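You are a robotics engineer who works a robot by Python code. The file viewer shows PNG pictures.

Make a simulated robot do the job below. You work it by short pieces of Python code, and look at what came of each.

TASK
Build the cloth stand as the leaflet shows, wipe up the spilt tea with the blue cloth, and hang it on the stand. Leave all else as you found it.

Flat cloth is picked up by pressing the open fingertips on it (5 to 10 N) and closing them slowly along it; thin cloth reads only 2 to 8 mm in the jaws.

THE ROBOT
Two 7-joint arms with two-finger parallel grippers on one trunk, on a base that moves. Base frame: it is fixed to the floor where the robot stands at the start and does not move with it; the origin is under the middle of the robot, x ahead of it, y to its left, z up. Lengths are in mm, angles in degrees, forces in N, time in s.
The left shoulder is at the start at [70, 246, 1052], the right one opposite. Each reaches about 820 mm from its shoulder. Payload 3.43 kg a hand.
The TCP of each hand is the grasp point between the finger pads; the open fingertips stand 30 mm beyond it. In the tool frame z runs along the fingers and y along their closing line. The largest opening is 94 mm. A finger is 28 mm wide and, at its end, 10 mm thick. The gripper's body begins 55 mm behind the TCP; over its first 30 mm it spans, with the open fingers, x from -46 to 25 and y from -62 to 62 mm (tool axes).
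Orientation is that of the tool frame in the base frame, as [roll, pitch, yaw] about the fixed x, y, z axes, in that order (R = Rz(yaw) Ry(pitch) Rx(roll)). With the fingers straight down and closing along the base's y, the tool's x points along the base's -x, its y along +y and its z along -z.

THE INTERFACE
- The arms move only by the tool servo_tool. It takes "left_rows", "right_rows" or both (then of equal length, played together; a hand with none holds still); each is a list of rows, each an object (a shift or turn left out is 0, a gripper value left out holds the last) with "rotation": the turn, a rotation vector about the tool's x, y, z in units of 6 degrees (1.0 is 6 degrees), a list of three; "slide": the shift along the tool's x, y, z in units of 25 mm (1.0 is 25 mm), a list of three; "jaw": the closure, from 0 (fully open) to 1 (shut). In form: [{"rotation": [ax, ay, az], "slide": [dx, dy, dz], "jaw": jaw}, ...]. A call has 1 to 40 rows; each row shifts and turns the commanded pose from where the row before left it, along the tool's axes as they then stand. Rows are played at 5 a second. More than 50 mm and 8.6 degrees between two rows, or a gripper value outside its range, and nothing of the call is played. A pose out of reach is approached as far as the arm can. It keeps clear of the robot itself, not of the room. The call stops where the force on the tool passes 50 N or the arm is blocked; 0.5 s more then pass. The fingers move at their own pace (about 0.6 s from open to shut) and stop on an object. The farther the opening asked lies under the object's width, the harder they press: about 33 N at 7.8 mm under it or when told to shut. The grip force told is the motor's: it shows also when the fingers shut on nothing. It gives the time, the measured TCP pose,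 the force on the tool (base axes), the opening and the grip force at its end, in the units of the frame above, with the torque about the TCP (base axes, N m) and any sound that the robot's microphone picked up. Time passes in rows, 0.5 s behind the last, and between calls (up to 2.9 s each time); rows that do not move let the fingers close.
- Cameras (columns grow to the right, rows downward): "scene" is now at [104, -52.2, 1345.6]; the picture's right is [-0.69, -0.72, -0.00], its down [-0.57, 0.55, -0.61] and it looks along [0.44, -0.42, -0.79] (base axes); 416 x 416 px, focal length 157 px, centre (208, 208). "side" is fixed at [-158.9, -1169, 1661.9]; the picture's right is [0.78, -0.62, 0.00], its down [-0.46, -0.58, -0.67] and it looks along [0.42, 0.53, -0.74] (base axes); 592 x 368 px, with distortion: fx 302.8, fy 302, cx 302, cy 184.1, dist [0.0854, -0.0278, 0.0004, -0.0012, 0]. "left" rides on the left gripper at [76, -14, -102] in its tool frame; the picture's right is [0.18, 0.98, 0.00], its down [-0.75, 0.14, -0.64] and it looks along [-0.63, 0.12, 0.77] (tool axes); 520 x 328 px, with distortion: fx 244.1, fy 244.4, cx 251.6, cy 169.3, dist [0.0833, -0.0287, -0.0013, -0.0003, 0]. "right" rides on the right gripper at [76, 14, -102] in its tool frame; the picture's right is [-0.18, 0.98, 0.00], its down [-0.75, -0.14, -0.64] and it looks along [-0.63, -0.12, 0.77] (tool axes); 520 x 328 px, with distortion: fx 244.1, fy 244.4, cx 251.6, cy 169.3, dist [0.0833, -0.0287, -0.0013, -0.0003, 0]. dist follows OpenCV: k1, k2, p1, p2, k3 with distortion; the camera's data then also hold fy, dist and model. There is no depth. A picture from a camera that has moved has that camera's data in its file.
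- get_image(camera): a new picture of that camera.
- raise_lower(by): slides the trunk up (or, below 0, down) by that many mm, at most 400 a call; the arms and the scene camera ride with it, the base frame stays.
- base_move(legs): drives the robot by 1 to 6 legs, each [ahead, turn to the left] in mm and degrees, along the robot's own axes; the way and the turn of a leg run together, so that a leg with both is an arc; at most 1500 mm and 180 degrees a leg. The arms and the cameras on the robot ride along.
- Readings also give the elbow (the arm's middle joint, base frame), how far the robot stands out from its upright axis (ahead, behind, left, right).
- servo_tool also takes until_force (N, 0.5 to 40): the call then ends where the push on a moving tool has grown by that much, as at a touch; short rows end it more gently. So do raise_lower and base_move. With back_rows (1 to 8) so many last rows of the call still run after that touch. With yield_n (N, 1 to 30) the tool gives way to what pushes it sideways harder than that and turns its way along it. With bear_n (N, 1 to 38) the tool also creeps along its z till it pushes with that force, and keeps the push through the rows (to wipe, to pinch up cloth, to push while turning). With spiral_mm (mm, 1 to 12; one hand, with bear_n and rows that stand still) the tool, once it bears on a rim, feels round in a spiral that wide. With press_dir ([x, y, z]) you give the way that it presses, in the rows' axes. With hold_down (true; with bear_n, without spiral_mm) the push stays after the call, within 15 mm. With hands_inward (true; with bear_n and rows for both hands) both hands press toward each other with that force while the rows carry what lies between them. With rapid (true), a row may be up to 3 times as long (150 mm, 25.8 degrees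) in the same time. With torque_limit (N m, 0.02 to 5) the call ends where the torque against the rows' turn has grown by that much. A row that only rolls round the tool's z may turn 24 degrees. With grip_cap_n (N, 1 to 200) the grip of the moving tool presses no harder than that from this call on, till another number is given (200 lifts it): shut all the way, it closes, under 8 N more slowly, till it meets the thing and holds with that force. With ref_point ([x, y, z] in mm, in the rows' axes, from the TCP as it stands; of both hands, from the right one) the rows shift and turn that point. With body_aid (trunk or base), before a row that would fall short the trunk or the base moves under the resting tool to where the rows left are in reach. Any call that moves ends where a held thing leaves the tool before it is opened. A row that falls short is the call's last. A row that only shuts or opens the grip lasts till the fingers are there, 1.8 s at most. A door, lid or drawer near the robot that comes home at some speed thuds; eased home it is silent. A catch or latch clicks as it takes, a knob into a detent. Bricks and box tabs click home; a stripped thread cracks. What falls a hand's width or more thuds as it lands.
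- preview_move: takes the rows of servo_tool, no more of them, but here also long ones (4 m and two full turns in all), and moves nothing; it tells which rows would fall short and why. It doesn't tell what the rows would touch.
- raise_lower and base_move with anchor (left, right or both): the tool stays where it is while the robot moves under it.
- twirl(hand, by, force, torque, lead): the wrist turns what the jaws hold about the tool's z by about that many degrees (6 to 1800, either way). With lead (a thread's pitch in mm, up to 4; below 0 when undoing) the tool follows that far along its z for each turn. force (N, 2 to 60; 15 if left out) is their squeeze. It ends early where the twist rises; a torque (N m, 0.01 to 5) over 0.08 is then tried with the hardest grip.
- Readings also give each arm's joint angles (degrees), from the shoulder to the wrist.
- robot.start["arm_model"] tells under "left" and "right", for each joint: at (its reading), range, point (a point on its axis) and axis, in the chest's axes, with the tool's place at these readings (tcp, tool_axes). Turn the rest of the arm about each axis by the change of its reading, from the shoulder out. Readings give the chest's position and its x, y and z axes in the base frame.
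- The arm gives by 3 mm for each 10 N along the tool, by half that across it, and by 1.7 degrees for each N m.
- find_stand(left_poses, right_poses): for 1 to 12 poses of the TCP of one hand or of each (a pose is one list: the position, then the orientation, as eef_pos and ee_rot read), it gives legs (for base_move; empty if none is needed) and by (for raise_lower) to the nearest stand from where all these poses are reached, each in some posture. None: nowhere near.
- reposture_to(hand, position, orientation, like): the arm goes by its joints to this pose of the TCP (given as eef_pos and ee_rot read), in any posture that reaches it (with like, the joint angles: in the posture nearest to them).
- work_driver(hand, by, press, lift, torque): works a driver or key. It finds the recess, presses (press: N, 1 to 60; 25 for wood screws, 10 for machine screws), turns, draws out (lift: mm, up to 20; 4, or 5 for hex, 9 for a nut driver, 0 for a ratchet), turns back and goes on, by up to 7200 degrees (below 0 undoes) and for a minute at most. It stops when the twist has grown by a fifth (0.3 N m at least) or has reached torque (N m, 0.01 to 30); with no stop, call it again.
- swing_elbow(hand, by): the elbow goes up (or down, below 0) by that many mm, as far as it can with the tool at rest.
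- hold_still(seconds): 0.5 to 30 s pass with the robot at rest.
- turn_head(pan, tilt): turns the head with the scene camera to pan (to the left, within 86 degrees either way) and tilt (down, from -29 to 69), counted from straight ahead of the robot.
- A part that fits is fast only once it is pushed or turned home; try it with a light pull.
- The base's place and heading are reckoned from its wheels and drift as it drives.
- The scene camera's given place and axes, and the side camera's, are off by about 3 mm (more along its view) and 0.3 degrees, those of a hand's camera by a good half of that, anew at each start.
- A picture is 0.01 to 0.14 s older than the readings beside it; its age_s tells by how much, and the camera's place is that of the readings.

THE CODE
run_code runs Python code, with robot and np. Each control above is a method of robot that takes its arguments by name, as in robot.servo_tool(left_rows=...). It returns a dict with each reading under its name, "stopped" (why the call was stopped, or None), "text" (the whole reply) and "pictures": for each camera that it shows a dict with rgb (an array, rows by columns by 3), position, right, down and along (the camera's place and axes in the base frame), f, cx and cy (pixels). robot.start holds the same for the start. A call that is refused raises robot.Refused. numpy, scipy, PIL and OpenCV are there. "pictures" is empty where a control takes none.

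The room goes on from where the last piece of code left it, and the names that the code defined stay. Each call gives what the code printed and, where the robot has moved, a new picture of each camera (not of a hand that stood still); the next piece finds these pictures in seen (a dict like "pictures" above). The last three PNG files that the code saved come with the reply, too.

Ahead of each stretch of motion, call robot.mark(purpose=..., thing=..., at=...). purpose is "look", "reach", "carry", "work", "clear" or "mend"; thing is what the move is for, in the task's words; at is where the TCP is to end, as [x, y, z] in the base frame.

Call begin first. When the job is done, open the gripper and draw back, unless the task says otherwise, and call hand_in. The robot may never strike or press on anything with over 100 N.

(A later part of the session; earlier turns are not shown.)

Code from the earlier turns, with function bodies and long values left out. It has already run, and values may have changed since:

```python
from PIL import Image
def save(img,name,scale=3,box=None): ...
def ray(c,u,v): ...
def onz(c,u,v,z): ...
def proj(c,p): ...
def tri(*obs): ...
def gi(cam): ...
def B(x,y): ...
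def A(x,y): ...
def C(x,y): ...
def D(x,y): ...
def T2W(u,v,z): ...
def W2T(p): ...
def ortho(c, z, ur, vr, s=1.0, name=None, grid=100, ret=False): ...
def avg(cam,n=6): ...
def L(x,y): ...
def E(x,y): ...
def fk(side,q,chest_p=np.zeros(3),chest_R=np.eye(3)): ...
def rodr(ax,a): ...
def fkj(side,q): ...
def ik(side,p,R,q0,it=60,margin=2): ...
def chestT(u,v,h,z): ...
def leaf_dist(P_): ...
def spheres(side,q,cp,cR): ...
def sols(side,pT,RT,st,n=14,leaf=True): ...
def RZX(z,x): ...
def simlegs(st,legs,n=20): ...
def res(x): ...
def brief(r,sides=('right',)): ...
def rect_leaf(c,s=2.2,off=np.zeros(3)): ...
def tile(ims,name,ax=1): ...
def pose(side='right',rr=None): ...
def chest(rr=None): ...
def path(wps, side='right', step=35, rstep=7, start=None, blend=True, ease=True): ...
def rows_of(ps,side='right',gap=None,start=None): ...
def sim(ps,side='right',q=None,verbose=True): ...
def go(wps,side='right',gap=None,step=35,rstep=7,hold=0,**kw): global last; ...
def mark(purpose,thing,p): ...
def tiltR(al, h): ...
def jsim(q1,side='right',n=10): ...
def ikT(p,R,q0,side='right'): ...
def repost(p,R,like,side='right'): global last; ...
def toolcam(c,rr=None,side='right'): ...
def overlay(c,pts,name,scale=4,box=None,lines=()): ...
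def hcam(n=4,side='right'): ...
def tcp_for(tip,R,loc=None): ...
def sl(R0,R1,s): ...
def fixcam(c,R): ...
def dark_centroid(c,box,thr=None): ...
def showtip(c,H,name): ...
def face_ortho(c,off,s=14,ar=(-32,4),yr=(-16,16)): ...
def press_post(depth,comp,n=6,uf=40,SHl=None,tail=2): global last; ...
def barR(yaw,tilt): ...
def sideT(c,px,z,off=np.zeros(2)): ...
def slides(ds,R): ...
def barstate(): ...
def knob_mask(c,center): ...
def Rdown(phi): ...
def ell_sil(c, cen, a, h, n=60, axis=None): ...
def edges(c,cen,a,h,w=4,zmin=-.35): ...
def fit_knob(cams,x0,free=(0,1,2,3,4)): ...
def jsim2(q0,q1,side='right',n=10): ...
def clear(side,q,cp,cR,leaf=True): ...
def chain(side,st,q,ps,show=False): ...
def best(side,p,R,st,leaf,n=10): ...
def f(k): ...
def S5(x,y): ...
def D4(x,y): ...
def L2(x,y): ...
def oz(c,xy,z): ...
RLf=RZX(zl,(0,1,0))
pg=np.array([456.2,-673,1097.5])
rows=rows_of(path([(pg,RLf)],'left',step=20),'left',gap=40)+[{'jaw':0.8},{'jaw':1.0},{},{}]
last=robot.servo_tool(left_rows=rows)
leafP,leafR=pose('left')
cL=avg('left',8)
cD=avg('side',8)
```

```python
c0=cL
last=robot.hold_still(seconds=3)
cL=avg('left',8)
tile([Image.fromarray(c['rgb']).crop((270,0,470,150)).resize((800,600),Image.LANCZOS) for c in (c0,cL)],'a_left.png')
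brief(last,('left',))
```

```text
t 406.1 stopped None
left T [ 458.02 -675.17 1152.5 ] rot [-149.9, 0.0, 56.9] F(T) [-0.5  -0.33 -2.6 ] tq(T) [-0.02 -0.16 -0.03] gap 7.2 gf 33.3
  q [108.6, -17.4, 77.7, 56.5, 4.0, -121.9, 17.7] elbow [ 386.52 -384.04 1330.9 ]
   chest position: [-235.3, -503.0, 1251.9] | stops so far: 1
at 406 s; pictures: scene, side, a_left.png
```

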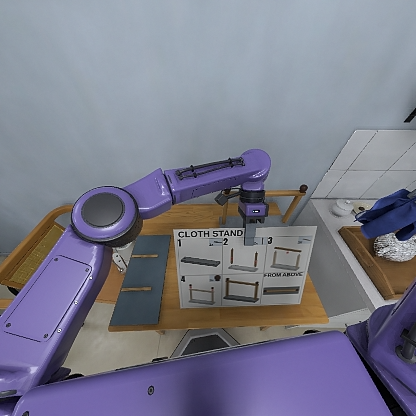

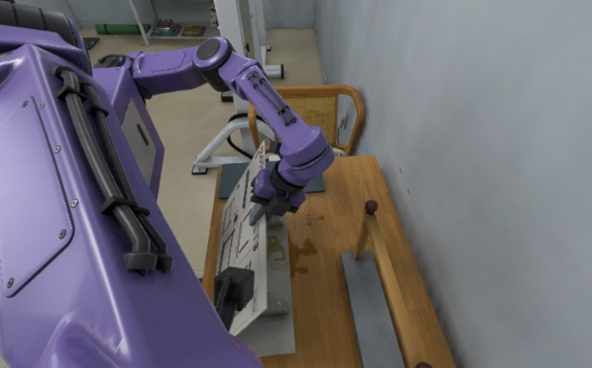

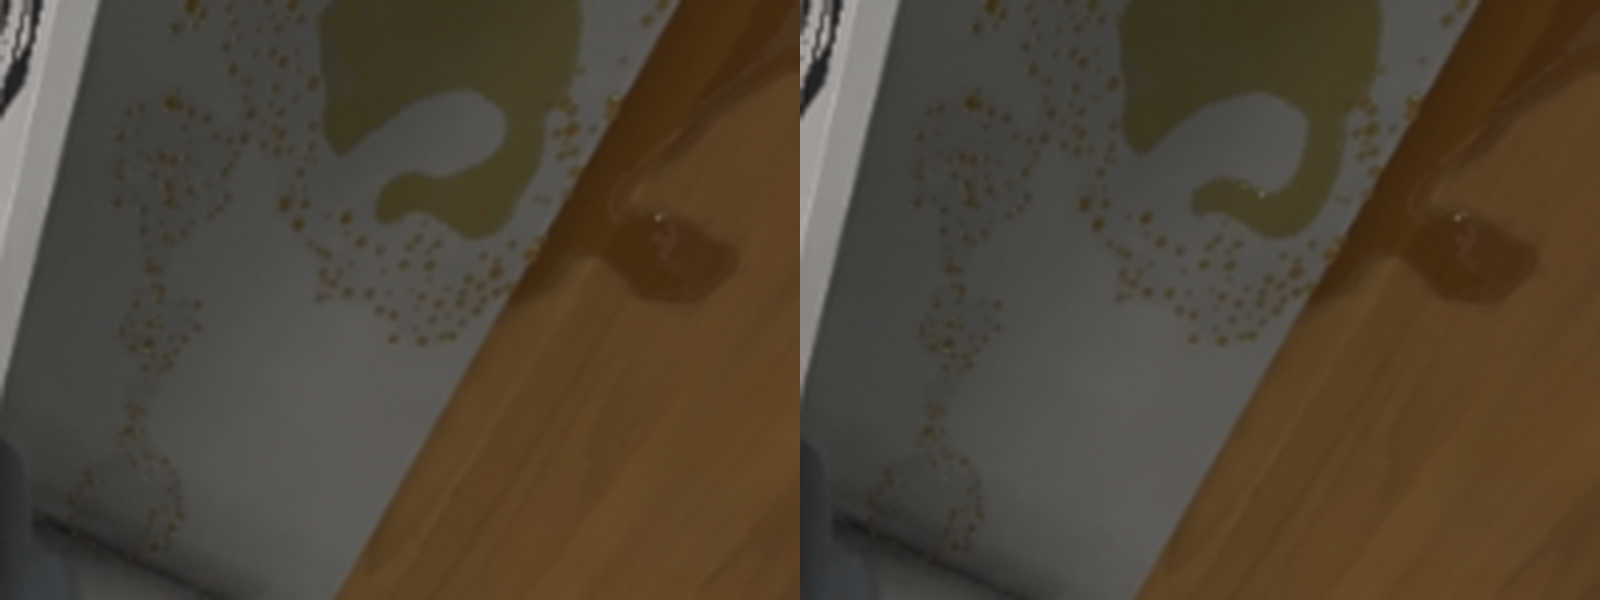

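```python
asideP=np.array([458,-165,1160.])
ps=path([(asideP,leafR)],'left',step=30)
print(robot.preview_move(left_rows=rows_of(ps,'left'))['text'])
mark('carry','leaflet',asideP)
go([(asideP,leafR)],'left',step=30)
brief(last,('right',))
```

```text
every row is in reach
t 410.5 stopped None
left T [ 454.07 -164.9  1161.5 ] rot [-149.4, -0.2, 56.8] F(T) [-0.11 -0.19 -2.9 ] tq(T) [ 0.01 -0.17  0.01] gap 7.2 gf 32.6
  q [129.6, 58.9, 52.1, 97.9, 2.0, -147.6, -2.6] elbow [ 233.44  -47.52 1346.  ]
   left joints allow a turn about the tool's z of: [180.0, -260.0] | chest position: [-236.3, -504.4, 1252.7] | stops so far: 1
   clearance 225
t 410.5 stopped None
right T [  451.36 -1041.14  1322.8 ] rot [179.8, -0.1, 57.3] F(T) [-0.44  0.31 -0.6 ] tq(T) [0.   0.05 0.15] gap 8.8 gf 27.1
  q [160.4, -10.1, -66.3, 97.6, 53.5, -101.0, 59.9] elbow [ 278.31 -753.   1519.9 ]
   left joints allow a turn about the tool's z of: [180.0, -260.0] | chest position: [-236.3, -504.4, 1252.7] | stops so far: 1
at 411 s; pictures: scene, left, side
```

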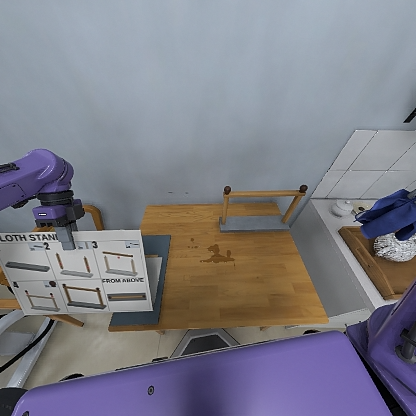

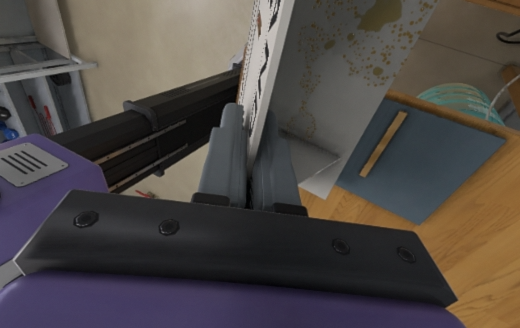

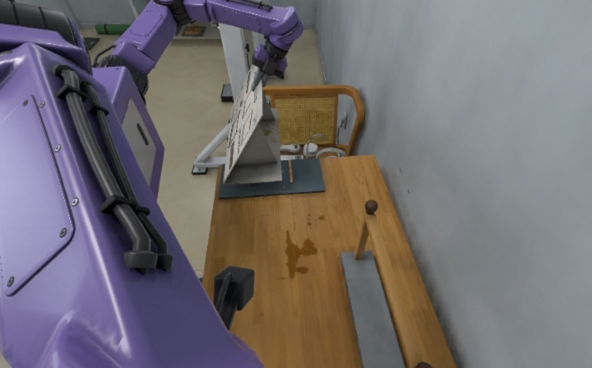

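```python
cD=avg('side',16);cS=avg('scene',16);cL=avg('left',6)
tea0=cD
ortho(cD,854,(280,720),(-900,-380),2.2,'a_or.png',50)
ortho(cS,854,(280,720),(-900,-380),2.2,'a_or2.png',50)
save(cL['rgb'],'a_left.png',4,(230,0,520,220))
```

```text
at 411 s; pictures: a_or.png, a_or2.png, a_left.png
```

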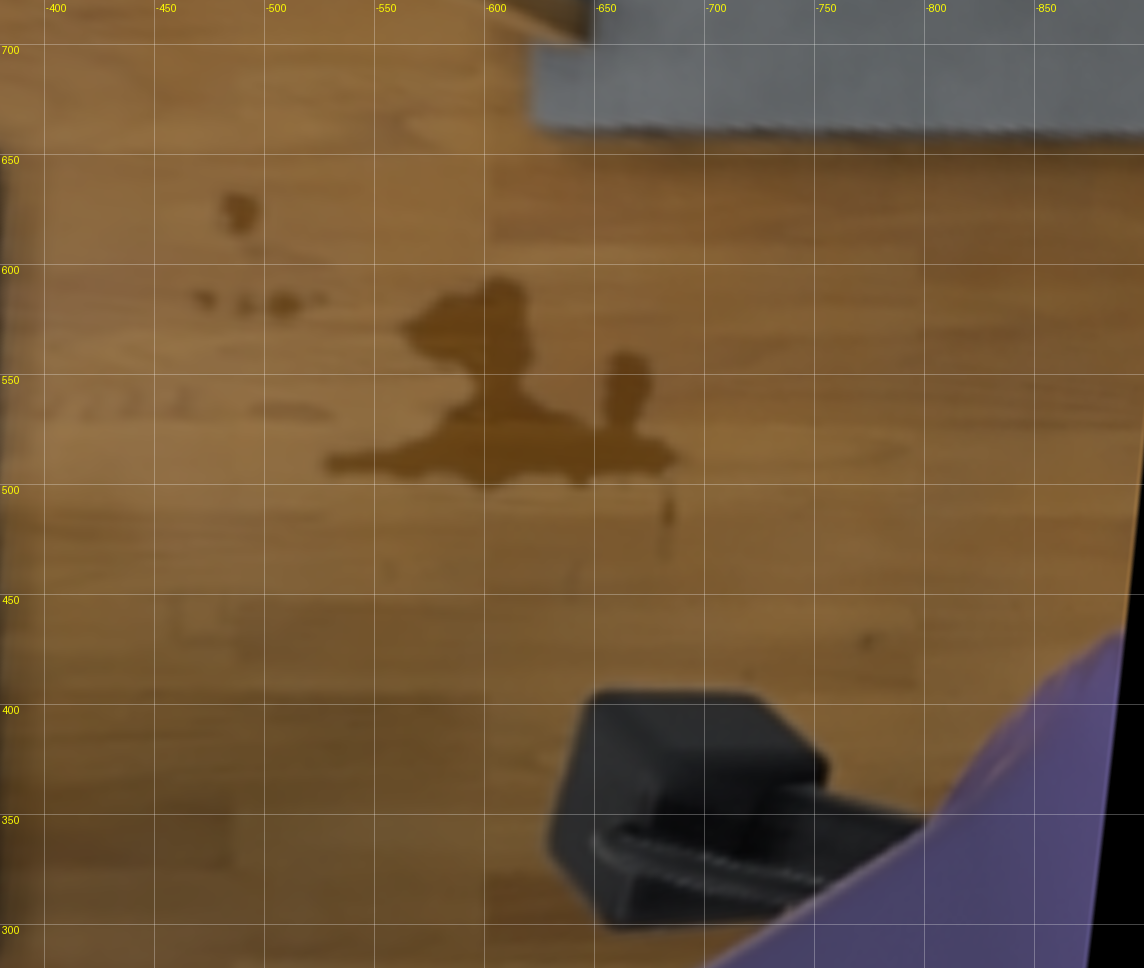

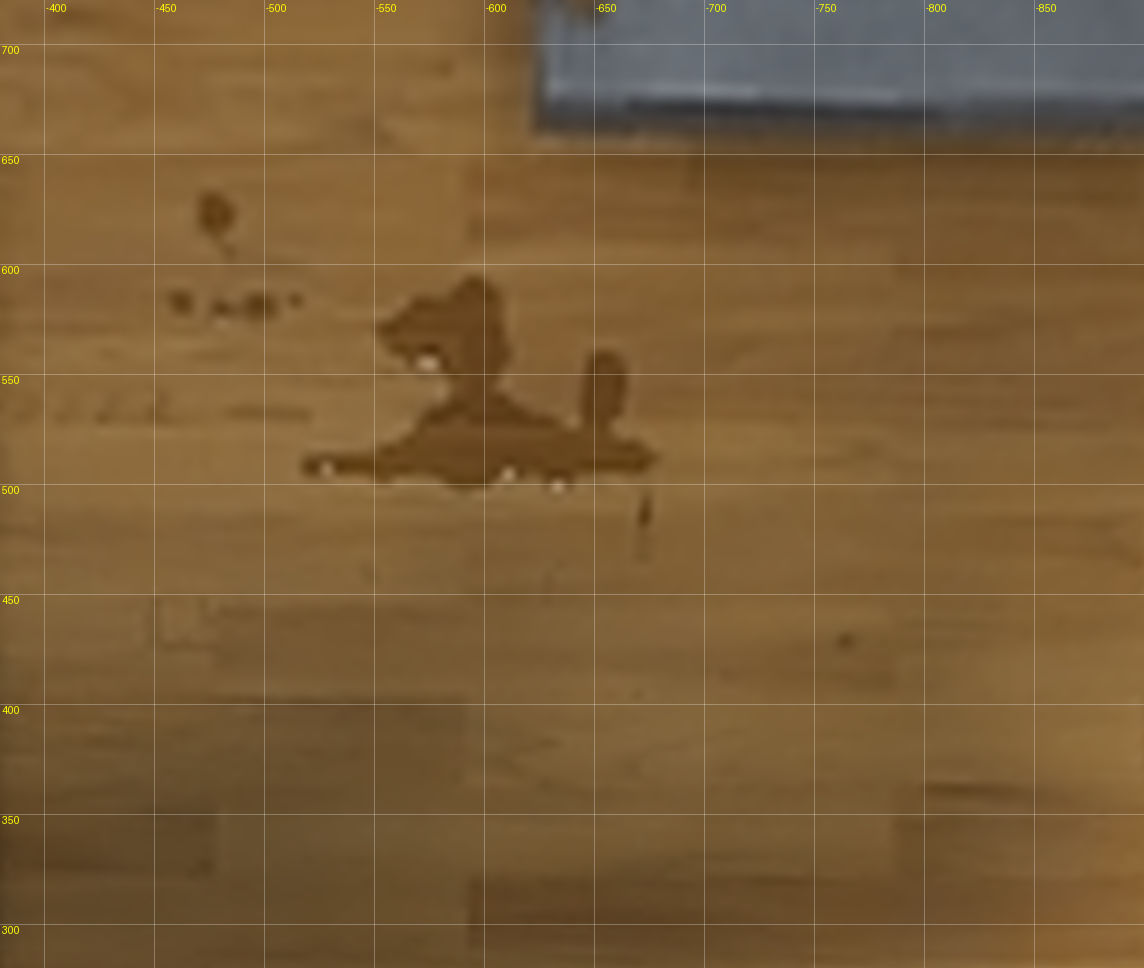

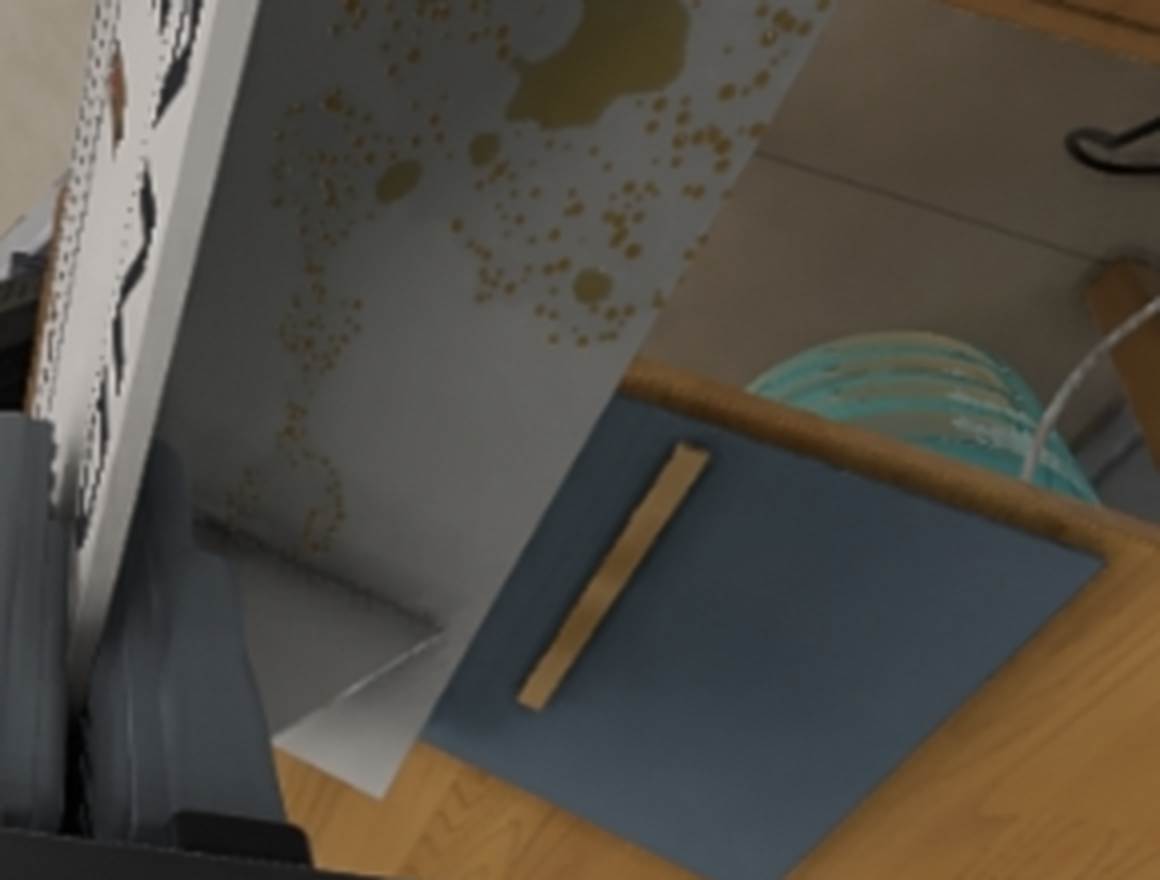

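```python
leaf_on=False
R90=Rdown(90)
wps=[((500,-900,1060),R90),((515,-740,890),R90),((515,-500,890),R90),((620,-480,890),R90),((570,-720,890),R90),((430,-790,890),R90),((400,-560,890),R90)]
ps=path(wps,'right',step=60,blend=False)
print(len(ps));print(robot.preview_move(right_rows=rows_of(ps,'right'))['text'])
sim(ps,'right')
x,y,h=last['robot x, y, heading'];stN=(*W2T([x,y,0])[:2],h+33,last['chest position'][2]);print(stN)
for p in [(500,-900,1060),(515,-740,890),(620,-480,890),(430,-790,890)]:
    print(p,[(round(c),q.round().astype(int).tolist()) for c,q in sols('right',p,R90,stN,14,False)])
```

```text
27
right hand would fall short: row 11, 26, 27 (row 11: the arm would meet the robot's body; short by 15.0 mm and 0.0 degrees; another posture of the arm reaches the last pose; with body_aid the robot looks for a place from which the rows are in reach)
0 [  456. -1028.  1298.] [159. -12. -65. 102.  54. -96.  58.] elb [ 283. -741. 1518.] clr 98 dq 5
3 [ 484. -946. 1146.] [150. -20. -50. 122.  61. -70.  49.] elb [ 320. -694. 1486.] clr 80 dq 8
6 [ 505. -848. 1004.] [140. -21. -27. 125.  71. -45.  46.] elb [ 360. -678. 1446.] clr 79 dq 9
9 [ 515. -721.  890.] [126. -21.  -6. 115.  65. -23.  58.] elb [ 397. -663. 1389.] clr 76 dq 9
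12 [ 515. -544.  890.] [123. -21.  19.  98.  -5. -27. 141.] elb [ 397. -651. 1376.] clr 76 dq 25
15 [ 615. -504.  890.] [107. -16.  21.  67. -10. -50. 148.] elb [ 433. -670. 1307.] clr 76 dq 5
18 [ 579. -676.  890.] [120.   2.  13.  98. -22. -29. 135.] elb [ 437. -765. 1371.] clr 76 dq 8
21 [ 457. -777.  890.] [129.   4.  -2. 127. -35.  -3. 127.] elb [ 415. -786. 1413.] clr 76 dq 11
24 [ 411. -647.  890.] [132. -18.  16. 128. -20.  -1. 141.] elb [ 382. -667. 1414.] clr 76 dq 8
row 25 no ik
(np.float64(75.82904964225744), np.float64(-553.0187385888041), 6.300000000000001, 1252.7)
(500, -900, 1060) [(246, [133, 95, 48, 124, 51, 113, -90]), (246, [164, 102, 20, 124, 39, 124, -97]), (246, [164, 102, 20, 124, 39, 124, -97]), (246, [129, 95, 51, 124, 51, 113, -90]), (179, [168, 29, -17, 124, -25, -47, 114]), (179, [168, 29, -17, 124, -25, -47, 114]), (123, [158, 4, -25, 124, 21, -40, 73]), (98, [151, -9, -31, 124, 47, -46, 55]), (84, [146, -17, -36, 124, 62, -52, 48]), (84, [146, -17, -36, 124, -146, 53, -160]), (82, [144, -18, -37, 124, 64, -54, 46])]
(515, -740, 890) [(76, [126, -15, -6, 115, 56, -20, 60]), (76, [127, -6, -1, 115, -162, 14, -104]), (76, [124, 21, 13, 115, 104, 28, -34]), (76, [52, 61, 103, 115, 36, 95, -58]), (76, [123, 24, 15, 115, -65, -31, 164]), (76, [119, 34, 23, 115, -73, -42, 170]), (76, [119, 34, 23, 115, -73, -42, 170]), (76, [119, 34, 22, 115, 86, 42, -32]), (76, [21, 50, 139, 115, 12, 116, -77]), (76, [126, -11, -4, 115, 46, -17, 67]), (76, [127, -8, -2, 115, -153, 15, -113]), (76, [127, -4, 0, 115, 17, -14, 90]), (76, [97, 55, 51, 115, 60, 69, -41]), (76, [125, -21, -9, 115, 71, -25, 52])]
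(620, -480, 890) [(76, [99, -9, 37, 60, 117, 60, -51]), (76, [105, -21, 17, 60, -2, -53, 147]), (76, [105, -21, 18, 60, -3, -53, 147]), (76, [90, -1, 56, 60, 89, 71, -48]), (76, [104, -19, 20, 60, -7, -54, 149]), (76, [105, -21, 18, 60, -3, -53, 147]), (76, [99, -10, 35, 60, 120, 59, -51]), (76, [105, -21, 18, 60, 148, 53, -61]), (76, [105, -21, 18, 60, -3, -53, 147]), (76, [97, -7, 41, 60, 110, 63, -49]), (76, [64, 5, 100, 60, 33, 100, -60])]
(430, -790, 890) [(76, [83, 78, 62, 132, 42, 78, -45]), (76, [130, 14, -1, 132, 70, 10, 10]), (76, [5, 72, 144, 132, 26, 97, -62]), (76, [115, 67, 27, 132, 51, 64, -35]), (76, [54, 79, 92, 132, 37, 84, -50]), (76, [130, 6, -4, 132, 15, 3, 74]), (76, [127, 47, 10, 132, 63, 43, -20]), (76, [75, 78, 70, 132, 40, 80, -46]), (76, [103, 73, 40, 132, 46, 71, -40]), (76, [130, 4, -4, 132, -10, 3, 99]), (76, [100, 74, 44, 132, 45, 73, -41])]
at 411 s; pictures: scene, side
```

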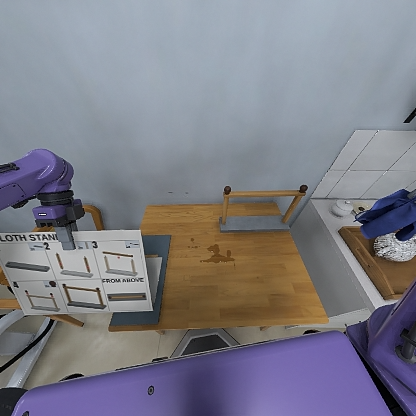

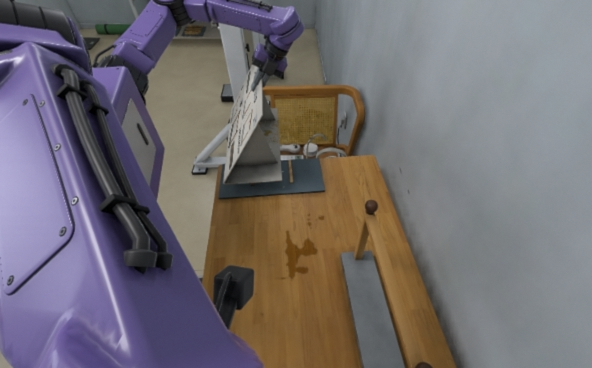

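```python
R180=Rdown(180)
def stand_d(P_):
    P_=np.atleast_2d(P_)
    def segd(a,b):
        a=np.array(a,float);d=np.array(b,float)-a;t=np.clip((P_-a)@d/(d@d),0,1);return np.linalg.norm(P_-a-t[:,None]*d,axis=1)
    return np.min([segd((704,-640,1082),(704,-985,1082))-13,segd((704,-650,876),(704,-650,1110))-16,segd((704,-973,876),(704,-973,1110))-16],0)
def jrep(q0,q1,side='right',n=10):
    cp,cR=chest();q0=np.array(q0,float)
    for s in np.linspace(0,1,n+1):
        q=q0+(np.array(q1)-q0)*s;t,R,pts,_=fkj(side,q);S=spheres(side,q,cp,cR)
        tip=cR@(t+30*R[:,2])+cp
        print(round(s,1),'tip',tip.round(),'z',(cR@R[:,2]).round(2),'elb',(cR@pts[3]+cp).round(),'clr',round(clear(side,q,cp,cR)),'stand',round((stand_d(S[:,:3])-S[:,3]).min()),round(stand_d(tip)[0]))
q0=np.array(last['right_joint angles'])
tgt=np.array([420,-680,1080.])
for like in ([130,45,35,130,-110,-80,30],[150,30,10,130,-70,-60,30],[110,60,55,130,-130,-100,30]):
    q1=ikT(tgt,R180,like);print(q1.round());jrep(q0,q1)
    wps=[((500,-680,890),R180),((610,-600,890),R180),((620,-480,890),R180),((500,-520,890),R180),((390,-580,890),R180),((430,-790,890),R180)]
    sim(path(wps,'right',step=60,blend=False,start=(tgt,R180)),'right',q1)
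```

```text
[142.  49.  44. 140. -49. -77. 101.]
0.0 tip [  451. -1041.  1294.] z [ 0.  0. -1.] elb [ 278. -753. 1522.] clr 103 stand 319 304
0.1 tip [  441. -1017.  1216.] z [-0.23  0.08 -0.97] elb [ 294. -779. 1517.] clr 113 stand 239 271
0.2 tip [ 424. -986. 1154.] z [-0.44  0.11 -0.89] elb [ 309. -804. 1510.] clr 123 stand 184 267
0.3 tip [ 406. -953. 1106.] z [-0.59  0.08 -0.8 ] elb [ 321. -828. 1500.] clr 133 stand 164 283
0.4 tip [ 389. -919. 1070.] z [-0.68 -0.   -0.74] elb [ 332. -851. 1488.] clr 144 stand 135 302
0.5 tip [ 378. -886. 1044.] z [-0.7  -0.1  -0.71] elb [ 339. -874. 1476.] clr 154 stand 135 315
0.6 tip [ 374. -850. 1025.] z [-0.65 -0.19 -0.74] elb [ 344. -896. 1462.] clr 164 stand 140 322
0.7 tip [ 377. -812. 1014.] z [-0.55 -0.23 -0.8 ] elb [ 347. -917. 1447.] clr 152 stand 159 321
0.8 tip [ 387. -769. 1013.] z [-0.4  -0.22 -0.89] elb [ 347. -938. 1432.] clr 128 stand 183 312
0.9 tip [ 402. -724. 1024.] z [-0.21 -0.14 -0.97] elb [ 343. -959. 1416.] clr 112 stand 211 295
1.0 tip [ 420. -680. 1050.] z [-0. -0. -1.] elb [ 337. -979. 1400.] clr 100 stand 226 270
0 [ 431. -680. 1053.] [137.  48.  42. 138. -55. -74. 101.] elb [ 353. -971. 1390.] clr 111 dq 6
3 [ 499. -680.  892.] [108.  37.  39. 116. -79. -56.  95.] elb [ 427. -920. 1306.] clr 78 dq 9
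6 [ 613. -565.  890.] [ 96.  14.  52.  78. -57. -65.  82.] elb [ 463. -804. 1262.] clr 76 dq 11
9 [ 539. -507.  890.] [ 99.   6.  50.  87. -60. -61.  96.] elb [ 462. -766. 1279.] clr 76 dq 17
12 [ 392. -588.  890.] [111.  12.  40. 125. -86. -48. 126.] elb [ 452. -798. 1335.] clr 76 dq 11
15 [ 425. -761.  890.] [125.  40.  14. 133. -96. -41. 100.] elb [ 393. -947. 1358.] clr 76 dq 12
16 [ 430. -790.  890.] [128.  44.   9. 132. -95. -40.  92.] elb [ 376. -966. 1361.] clr 76 dq 7
[163.  23.  24. 140. -31. -49.  74.]
0.0 tip [  451. -1041.  1294.] z [ 0.  0. -1.] elb [ 278. -753. 1522.] clr 103 stand 319 304
0.1 tip [  453. -1022.  1238.] z [-0.12  0.04 -0.99] elb [ 282. -767. 1522.] clr 109 stand 259 270
0.2 tip [ 452. -997. 1189.] z [-0.23  0.05 -0.97] elb [ 286. -781. 1521.] clr 114 stand 209 249
0.3 tip [ 449. -968. 1147.] z [-0.32  0.03 -0.95] elb [ 288. -794. 1520.] clr 120 stand 173 242
0.4 tip [ 445. -936. 1113.] z [-0.37 -0.01 -0.93] elb [ 290. -807. 1518.] clr 125 stand 158 246
0.5 tip [ 442. -900. 1085.] z [-0.39 -0.06 -0.92] elb [ 292. -819. 1517.] clr 130 stand 159 249
0.6 tip [ 439. -862. 1064.] z [-0.36 -0.1  -0.93] elb [ 292. -831. 1515.] clr 135 stand 159 252
0.7 tip [ 437. -821. 1050.] z [-0.3  -0.13 -0.94] elb [ 292. -843. 1513.] clr 140 stand 167 256
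0.8 tip [ 434. -777. 1042.] z [-0.21 -0.13 -0.97] elb [ 291. -855. 1510.] clr 145 stand 182 259
0.9 tip [ 429. -729. 1042.] z [-0.11 -0.08 -0.99] elb [ 289. -867. 1508.] clr 126 stand 200 264
1.0 tip [ 420. -680. 1050.] z [-0.  0. -1.] elb [ 286. -879. 1505.] clr 100 stand 226 270
0 [ 431. -680. 1053.] [158.  20.  23. 138. -36. -43.  74.] elb [ 311. -863. 1498.] clr 111 dq 6
3 [ 499. -680.  892.] [125.   6.  16. 116. -53. -22.  73.] elb [ 428. -786. 1393.] clr 78 dq 11
6 [ 613. -565.  890.] [107.   1.  32.  78. -35. -50.  68.] elb [ 455. -749. 1312.] clr 76 dq 11
9 [ 539. -507.  890.] [112.  -8.  32.  87. -37. -43.  79.] elb [ 438. -701. 1334.] clr 76 dq 17
12 [ 392. -588.  890.] [132. -21.  26. 125. -56.  -9.  99.] elb [ 375. -650. 1410.] clr 76 dq 12
15 [ 425. -761.  890.] [129. -14.  -4. 133. -75.  14.  82.] elb [ 401. -698. 1409.] clr 76 dq 10
16 [ 430. -790.  890.] [128. -10.  -9. 132. -79.  15.  80.] elb [ 409. -719. 1407.] clr 76 dq 5
[ 109.   61.   75.  140.  -51. -101.  116.]
0.0 tip [  451. -1041.  1294.] z [ 0.  0. -1.] elb [ 278. -753. 1522.] clr 103 stand 319 304
0.1 tip [  440. -1002.  1194.] z [-0.33  0.11 -0.94] elb [ 310. -782. 1509.] clr 114 stand 211 263
0.2 tip [ 411. -958. 1121.] z [-0.61  0.13 -0.78] elb [ 339. -810. 1491.] clr 126 stand 160 277
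0.3 tip [ 378. -916. 1072.] z [-0.79  0.05 -0.61] elb [ 362. -836. 1468.] clr 139 stand 108 313
0.4 tip [ 349. -878. 1039.] z [-0.87 -0.08 -0.49] elb [ 380. -862. 1443.] clr 152 stand 102 345
0.5 tip [ 330. -843. 1018.] z [-0.86 -0.22 -0.47] elb [ 392. -887. 1417.] clr 150 stand 115 367
0.6 tip [ 322. -808. 1003.] z [-0.78 -0.32 -0.54] elb [ 397. -912. 1391.] clr 138 stand 139 377
0.7 tip [ 328. -771.  996.] z [-0.65 -0.35 -0.67] elb [ 396. -937. 1365.] clr 114 stand 161 373
0.8 tip [ 347. -734.  999.] z [-0.48 -0.28 -0.83] elb [ 390. -962. 1341.] clr 101 stand 184 350
0.9 tip [ 379. -701. 1017.] z [-0.26 -0.15 -0.95] elb [ 376. -986. 1319.] clr 97 stand 214 313
1.0 tip [ 420. -680. 1050.] z [ 0. -0. -1.] elb [  357. -1009.  1301.] clr 100 stand 226 270
0 [ 431. -680. 1053.] [105.  60.  73. 138. -58. -99. 113.] elb [  363. -1006.  1288.] clr 111 dq 6
3 [ 499. -680.  892.] [ 83.  50.  68. 116. -84. -80.  99.] elb [ 397. -970. 1217.] clr 78 dq 9
6 [ 613. -565.  890.] [ 80.  21.  75.  78. -71. -83.  89.] elb [ 455. -836. 1198.] clr 76 dq 11
9 [ 539. -507.  890.] [ 82.  16.  72.  87. -74. -82. 104.] elb [ 459. -809. 1203.] clr 76 dq 17
12 [ 392. -588.  890.] [ 85.  32.  61. 125. -89. -80. 128.] elb [ 443. -890. 1218.] clr 76 dq 11
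15 [ 425. -761.  890.] [ 91.  70.  53. 133. -95. -76.  96.] elb [  321. -1039.  1238.] clr 76 dq 13
16 [ 430. -790.  890.] [ 92.  76.  52. 132. -94. -75.  89.] elb [  294. -1053.  1238.] clr 76 dq 7
at 411 s; pictures: none, as the robot has not moved
```

```python
tgt=np.array([465,-760,1100.])
q1=ikT(tgt,R180,[135,55,40,135,-70,-85,95]);print(q1.round());jrep(q0,q1,n=6)
ps=path([((435,-775,915),R180)],'right',step=30,start=(tgt,R180));sim(ps,'right',q1)
mark('carry','blue cloth',(435,-775,890))
repost(tgt,R180,q1,'right')
print(robot.preview_move(right_rows=rows_of(path([((435,-775,890),R180),((480,-680,890),R180),((480,-540,890),R180),((515,-700,890),R180),((620,-480,890),R180)],'right',step=60,blend=False),'right'))['text'])
```

```text
[147.  68.  38. 135. -46. -95.  91.]
0.0 tip [  451. -1041.  1294.] z [ 0.  0. -1.] elb [ 278. -753. 1522.] clr 103 stand 319 304
0.2 tip [  421. -1002.  1173.] z [-0.38  0.17 -0.91] elb [ 301. -812. 1513.] clr 127 stand 207 276
0.3 tip [ 387. -951. 1098.] z [-0.65  0.16 -0.75] elb [ 316. -868. 1493.] clr 151 stand 154 302
0.5 tip [ 369. -901. 1053.] z [-0.74  0.02 -0.67] elb [ 323. -920. 1464.] clr 174 stand 128 323
0.7 tip [ 377. -852. 1030.] z [-0.65 -0.11 -0.75] elb [ 321. -966. 1429.] clr 190 stand 142 318
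0.8 tip [ 411. -802. 1031.] z [-0.39 -0.11 -0.91] elb [  309. -1007.  1389.] clr 160 stand 181 284
1.0 tip [ 465. -760. 1070.] z [ 0.  0. -1.] elb [  287. -1040.  1346.] clr 148 stand 198 226
0 [ 463. -761. 1087.] [146.  69.  37. 136. -49. -93.  91.] elb [  288. -1041.  1340.] clr 146 dq 3
3 [ 450. -768. 1008.] [135.  70.  32. 138. -68. -82.  90.] elb [  299. -1044.  1315.] clr 136 dq 6
6 [ 437. -774.  928.] [121.  67.  29. 135. -86. -70.  91.] elb [  322. -1035.  1296.] clr 114 dq 6
7 [ 435. -775.  915.] [118.  66.  29. 134. -89. -67.  91.] elb [  327. -1032.  1292.] clr 101 dq 3
Traceback (most recent call last):
  File "code118", line 5, in <module>
    repost(tgt,R180,q1,'right')
    ~~~~~~^^^^^^^^^^^^^^^^^^^^^
  File "code18", line 4, in repost
    last=robot.reposture_to(hand=side,position=[float(x) for x in T2W(*p)],orientation=[float(x) for x in Rot.from_matrix(RT@R).as_euler('xyz',degrees=True)],like=[float(x) for x in like])
Refused: it found no way there; nothing moved
at 411 s; pictures: scene, side
```

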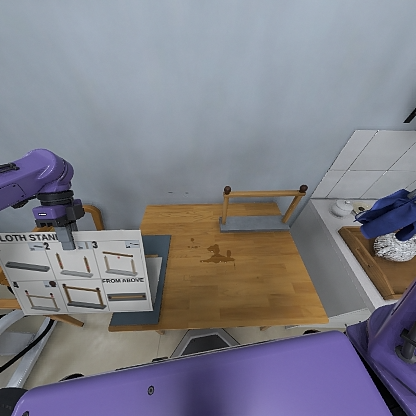

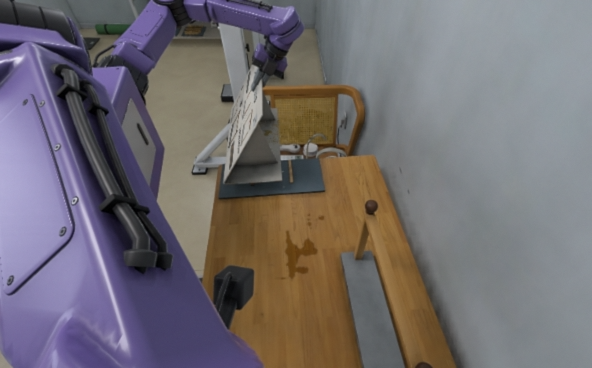

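```python
tgt=np.array([470,-760,1030.])
q1=ikT(tgt,R180,[135,55,30,133,-65,-70,85]);print(q1.round());jrep(q0,q1,n=8)
mark('carry','blue cloth',(435,-775,890))
repost(tgt,R180,q1,'right')
print(robot.preview_move(right_rows=rows_of(path([((435,-775,890),R180),((480,-680,890),R180),((480,-540,890),R180),((515,-700,890),R180),((620,-480,890),R180)],'right',step=60,blend=False),'right'))['text'])
```

```text
[143.  61.  27. 134. -60. -76.  86.]
0.0 tip [  451. -1041.  1294.] z [ 0.  0. -1.] elb [ 278. -753. 1522.] clr 103 stand 319 304
0.1 tip [  428. -1026.  1202.] z [-0.29  0.09 -0.95] elb [ 297. -793. 1516.] clr 119 stand 235 280
0.2 tip [  402. -1003.  1131.] z [-0.52  0.1  -0.85] elb [ 313. -832. 1504.] clr 135 stand 187 288
0.4 tip [ 381. -975. 1077.] z [-0.66  0.04 -0.75] elb [ 325. -869. 1487.] clr 151 stand 145 307
0.5 tip [ 372. -944. 1035.] z [-0.69 -0.07 -0.72] elb [ 332. -905. 1467.] clr 168 stand 125 318
0.6 tip [ 376. -908. 1001.] z [-0.63 -0.16 -0.76] elb [ 335. -938. 1443.] clr 171 stand 132 318
0.8 tip [ 396. -863.  980.] z [-0.49 -0.19 -0.85] elb [ 332. -968. 1417.] clr 166 stand 143 311
0.9 tip [ 428. -811.  978.] z [-0.27 -0.13 -0.95] elb [ 325. -996. 1389.] clr 161 stand 165 282
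1.0 tip [ 470. -760. 1000.] z [ 0.  0. -1.] elb [  312. -1021.  1361.] clr 153 stand 176 235
Traceback (most recent call last):
  File "code119", line 4, in <module>
    repost(tgt,R180,q1,'right')
    ~~~~~~^^^^^^^^^^^^^^^^^^^^^
  File "code18", line 4, in repost
    last=robot.reposture_to(hand=side,position=[float(x) for x in T2W(*p)],orientation=[float(x) for x in Rot.from_matrix(RT@R).as_euler('xyz',degrees=True)],like=[float(x) for x in like])
Refused: it found no way there; nothing moved
at 411 s; pictures: scene, side
```

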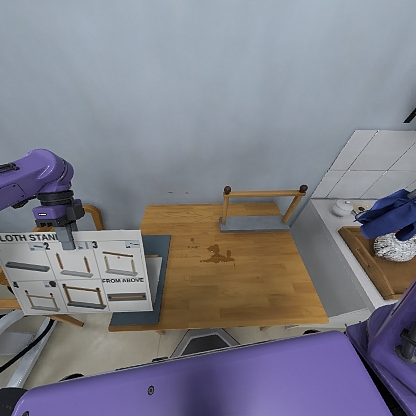

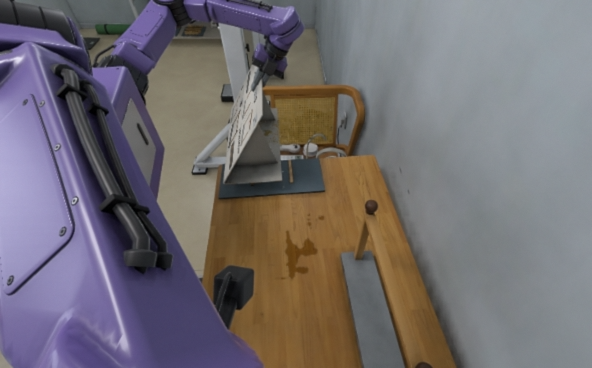

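```python
def dip(q1):
    cp,cR=chest();zs=[(cR@fkj('right',q0+(q1-q0)*s)[0]+cp)[2] for s in np.linspace(0,1,21)];return zs[-1]-min(zs)
cands=[]
for tgt in [(520,-700,1120),(500,-720,1090),(540,-700,1160)]:
    for like in ([150,45,25,125,-45,-70,75],[140,55,35,125,-55,-85,85],[158,30,15,125,-30,-55,70]):
        q1=ikT(tgt,R180,like)
        if q1 is None: continue
        qe=sim(path([((435,-775,890),R180),((480,-680,890),R180),((480,-540,890),R180),((515,-700,890),R180)],'right',step=60,blend=False,start=(np.array(tgt,float),R180)),'right',q1,False)
        print(tgt,q1.round(),'dip',round(dip(q1)),'end',None if qe is None else qe.round());cands.append((tgt,q1))
```

```text
(520, -700, 1120) [150.  39.  33. 121. -33. -74.  77.] dip 40 end [114.  32.  30. 113. -73. -47.  87.]
(520, -700, 1120) [141.  47.  44. 121. -39. -85.  86.] dip 57 end [106.  41.  40. 113. -78. -58.  90.]
(520, -700, 1120) [157.  28.  24. 121. -25. -65.  65.] dip 22 end [122.  17.  18. 113. -61. -30.  76.]
(500, -720, 1090) [151.  43.  28. 127. -41. -70.  78.] dip 31 end [114.  33.  31. 113. -74. -48.  87.]
(500, -720, 1090) [141.  53.  40. 127. -46. -83.  87.] dip 47 end [106.  41.  41. 113. -78. -59.  90.]
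(500, -720, 1090) [158.  30.  19. 127. -31. -58.  65.] dip 14 end [122.  16.  18. 113. -61. -30.  76.]
(540, -700, 1160) [152.  37.  34. 114. -26. -81.  74.] dip 51 end [114.  32.  30. 113. -73. -47.  87.]
(540, -700, 1160) [144.  45.  45. 114. -31. -90.  83.] dip 69 end [107.  41.  40. 113. -78. -58.  90.]
(540, -700, 1160) [158.  28.  26. 114. -18. -73.  64.] dip 33 end [122.  17.  18. 113. -61. -30.  76.]
at 411 s; pictures: none, as the robot has not moved
```

```python
tgt,q1=cands[3];tgt=np.array(tgt,float);jrep(q0,q1,n=6)
mark('carry','blue cloth',(435,-775,890))
try:
    repost(tgt,R180,q1,'right')
    print(robot.preview_move(right_rows=rows_of(path([((435,-775,890),R180),((480,-680,890),R180),((480,-540,890),R180),((515,-700,890),R180),((620,-480,890),R180)],'right',step=60,blend=False),'right'))['text'])
except robot.Refused as e: print(e)
```

```text
0.0 tip [  451. -1041.  1294.] z [ 0.  0. -1.] elb [ 278. -753. 1522.] clr 103 stand 319 304
0.2 tip [  444. -1012.  1195.] z [-0.28  0.07 -0.96] elb [ 296. -792. 1516.] clr 118 stand 215 260
0.3 tip [ 435. -971. 1122.] z [-0.48  0.04 -0.88] elb [ 310. -829. 1506.] clr 133 stand 154 253
0.5 tip [ 433. -923. 1070.] z [-0.54 -0.05 -0.84] elb [ 320. -863. 1492.] clr 149 stand 140 258
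0.7 tip [ 445. -865. 1039.] z [-0.47 -0.13 -0.87] elb [ 326. -897. 1476.] clr 164 stand 141 250
0.8 tip [ 469. -796. 1033.] z [-0.27 -0.13 -0.95] elb [ 326. -929. 1456.] clr 179 stand 145 227
1.0 tip [ 500. -720. 1060.] z [ 0.  0. -1.] elb [ 322. -959. 1435.] clr 177 stand 153 192
t 414.7 stopped None
right T [ 499.22 -720.44 1091.4 ] rot [-179.9, -0.1, 146.6] F(T) [-0.45 -0.77 -0.9 ] tq(T) [ 0.   -0.02 -0.14] gap 8.4 gf 26.4
  q [152.7, 40.9, 26.6, 126.5, -39.1, -69.0, 76.2] elbow [ 319.38 -952.29 1441.8 ]
   chest position: [-235.4, -503.6, 1250.9] | stops so far: 1
   clearance 177
every row is in reach
at 415 s; pictures: scene, right, side
```

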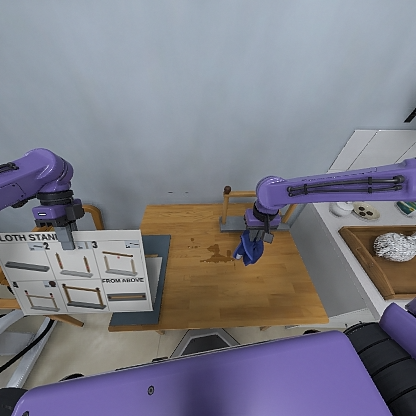

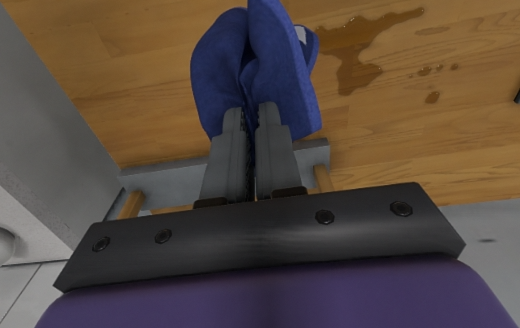

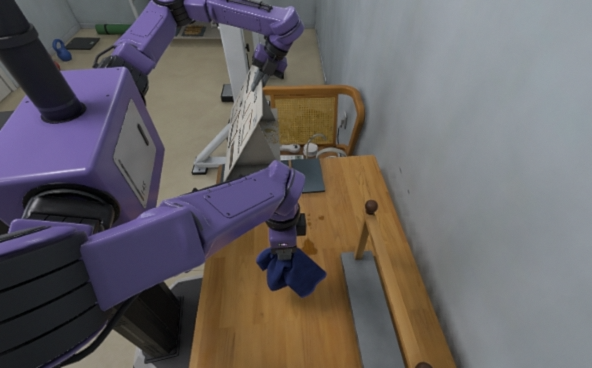

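```python
cD=avg('side',8);cS=avg('scene',8)
tile([Image.fromarray(cD['rgb']).crop((235,210,345,320)).resize((770,770),Image.LANCZOS),Image.fromarray(cS['rgb']).crop((215,200,295,280)).resize((770,770),Image.LANCZOS)],'a_or.png')
```

```text
at 416 s; pictures: a_or.png
```

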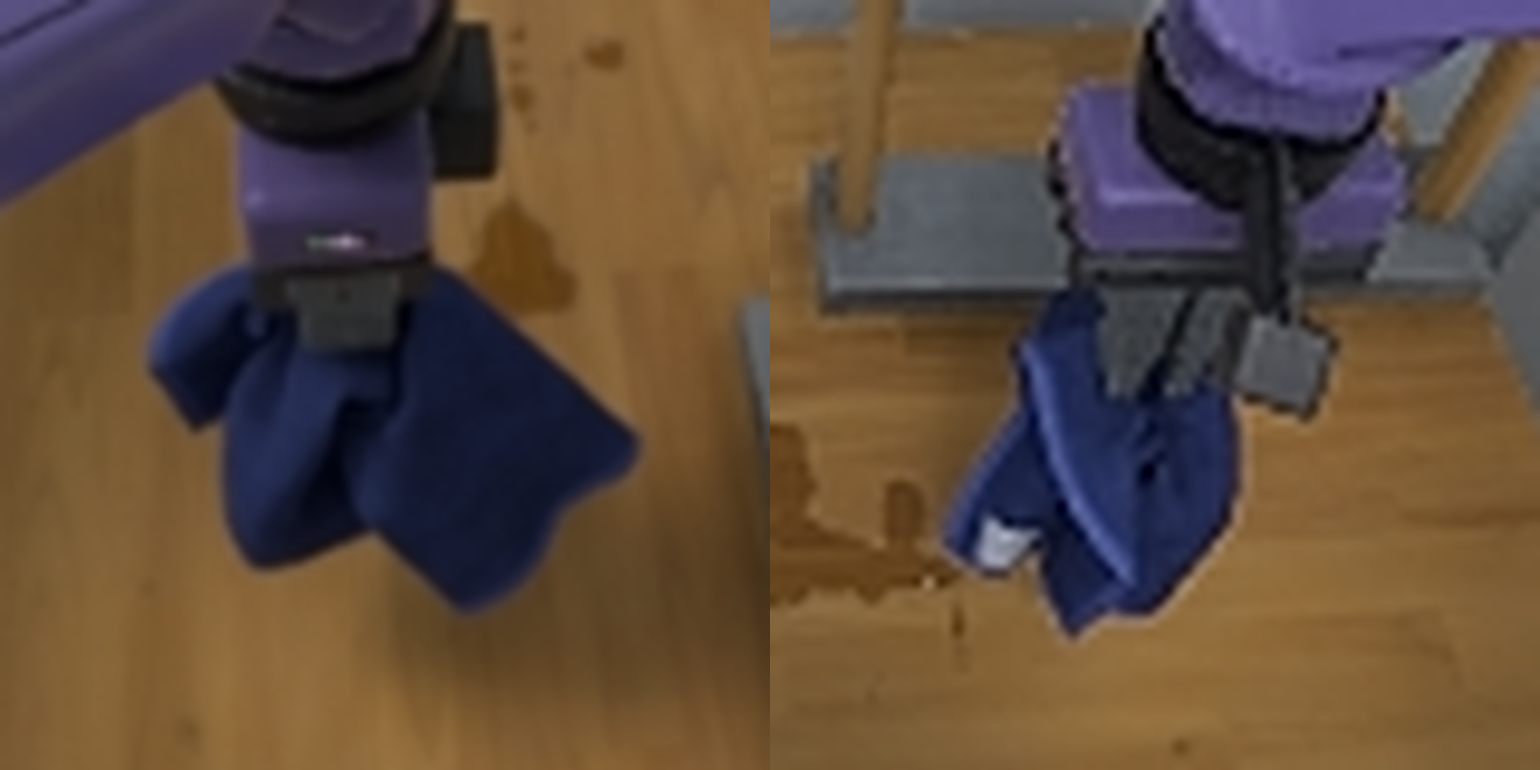

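```python
mark('work','spilt tea',(440,-770,888))
go([((455,-755,960),R180),((440,-770,915),R180)],'right',gap=0,step=30)
last=robot.servo_tool(right_rows=slides([(0,0,-5)]*7,pose('right')[1]),until_force=4);brief(last)
```

```text
t 417.8 stopped None
right T [ 439.62 -769.87  913.8 ] rot [179.8, 0.1, 147.5] F(T) [0.09 0.41 0.6 ] tq(T) [ 0.04 -0.   -0.16] gap 8.4 gf 26.1
  q [131.9, 42.0, 11.4, 133.0, -86.7, -41.6, 89.6] elbow [ 374.12 -955.61 1377.2 ]
   right joints allow a turn about the tool's z of: [80.0, -260.0] | chest position: [-235.1, -503.1, 1251.4] | stops so far: 1
   clearance 100
t 419.2 stopped stopped in row 5 (right hand): the force on the tool changed by as much as was asked; the commanded pose now lies on the row's line, as far along as the tool got
right T [ 442.41 -768.65  902.8 ] rot [179.6, 0.1, 147.3] F(T) [-0.52  0.98  2.9 ] tq(T) [ 0.01  0.02 -0.08] gap 8.4 gf 25.9
  q [128.9, 41.5, 12.4, 131.5, -88.7, -40.8, 90.8] elbow [ 382.42 -954.99 1368.3 ]
   right joints allow a turn about the tool's z of: [80.0, -260.0] | chest position: [-235.4, -503.1, 1251.8] | stops so far: 1 | stopped in row 5 (right hand): the force on the tool changed by as much as was asked; the commanded pose now lies on the row's line, as far along as the tool got
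at 419 s; pictures: scene, right, side
```

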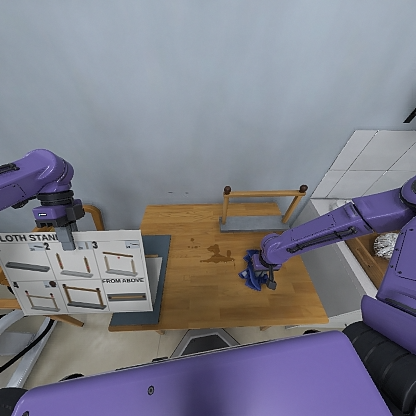

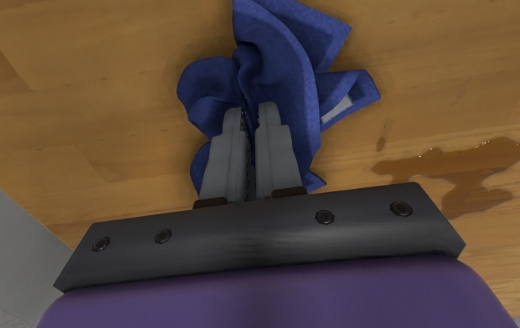

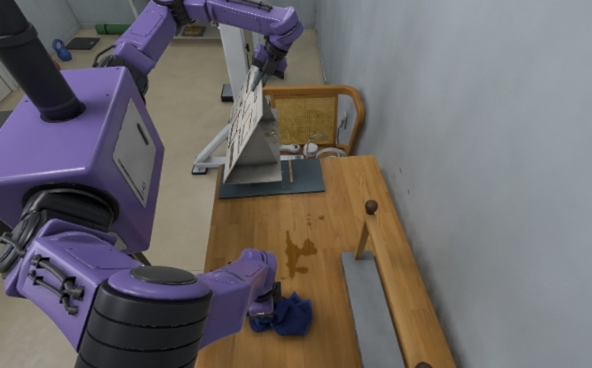

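```python
def wipe(pts,step=16,bear=7,R=None,**kw):
    global last
    p,R0=pose('right');R=R0 if R is None else R
    ps=path([((u,v,p[2]),R) for u,v in pts],'right',step=step)
    rows=rows_of(ps,'right',gap=0);print(len(rows),'rows')
    last=robot.servo_tool(right_rows=rows,bear_n=bear,**kw);brief(last);cp,cR=chest()
    print('   clearance',round(clear('right',last['right_joint angles'],cp,cR)))
mark('work','spilt tea',(505,-470,895))
wipe([(490,-700),(508,-620),(508,-480)],R=R180)
cD=avg('side',8);cS=avg('scene',8)
tile([ortho(cD,854,(340,700),(-860,-400),1.6,None,50),ortho(cS,854,(340,700),(-860,-400),1.6,None,50)],'a_or.png')
```

```text
21 rows
t 424.2 stopped None
right T [ 506.79 -480.38  898.9 ] rot [-179.7, 0.0, 147.1] F(T) [ 0.35 -3.11  6.8 ] tq(T) [-0.14  0.03 -0.15] gap 8.5 gf 25.8
  q [108.3, -4.6, 42.4, 90.3, -50.1, -51.6, 95.1] elbow [ 445.26 -714.1  1323.6 ]
   right joints allow a turn about the tool's z of: [100.0, -280.0] | chest position: [-235.4, -502.8, 1252.2] | stops so far: 1
   clearance 86
at 424 s; pictures: scene, right, side, a_or.png
```

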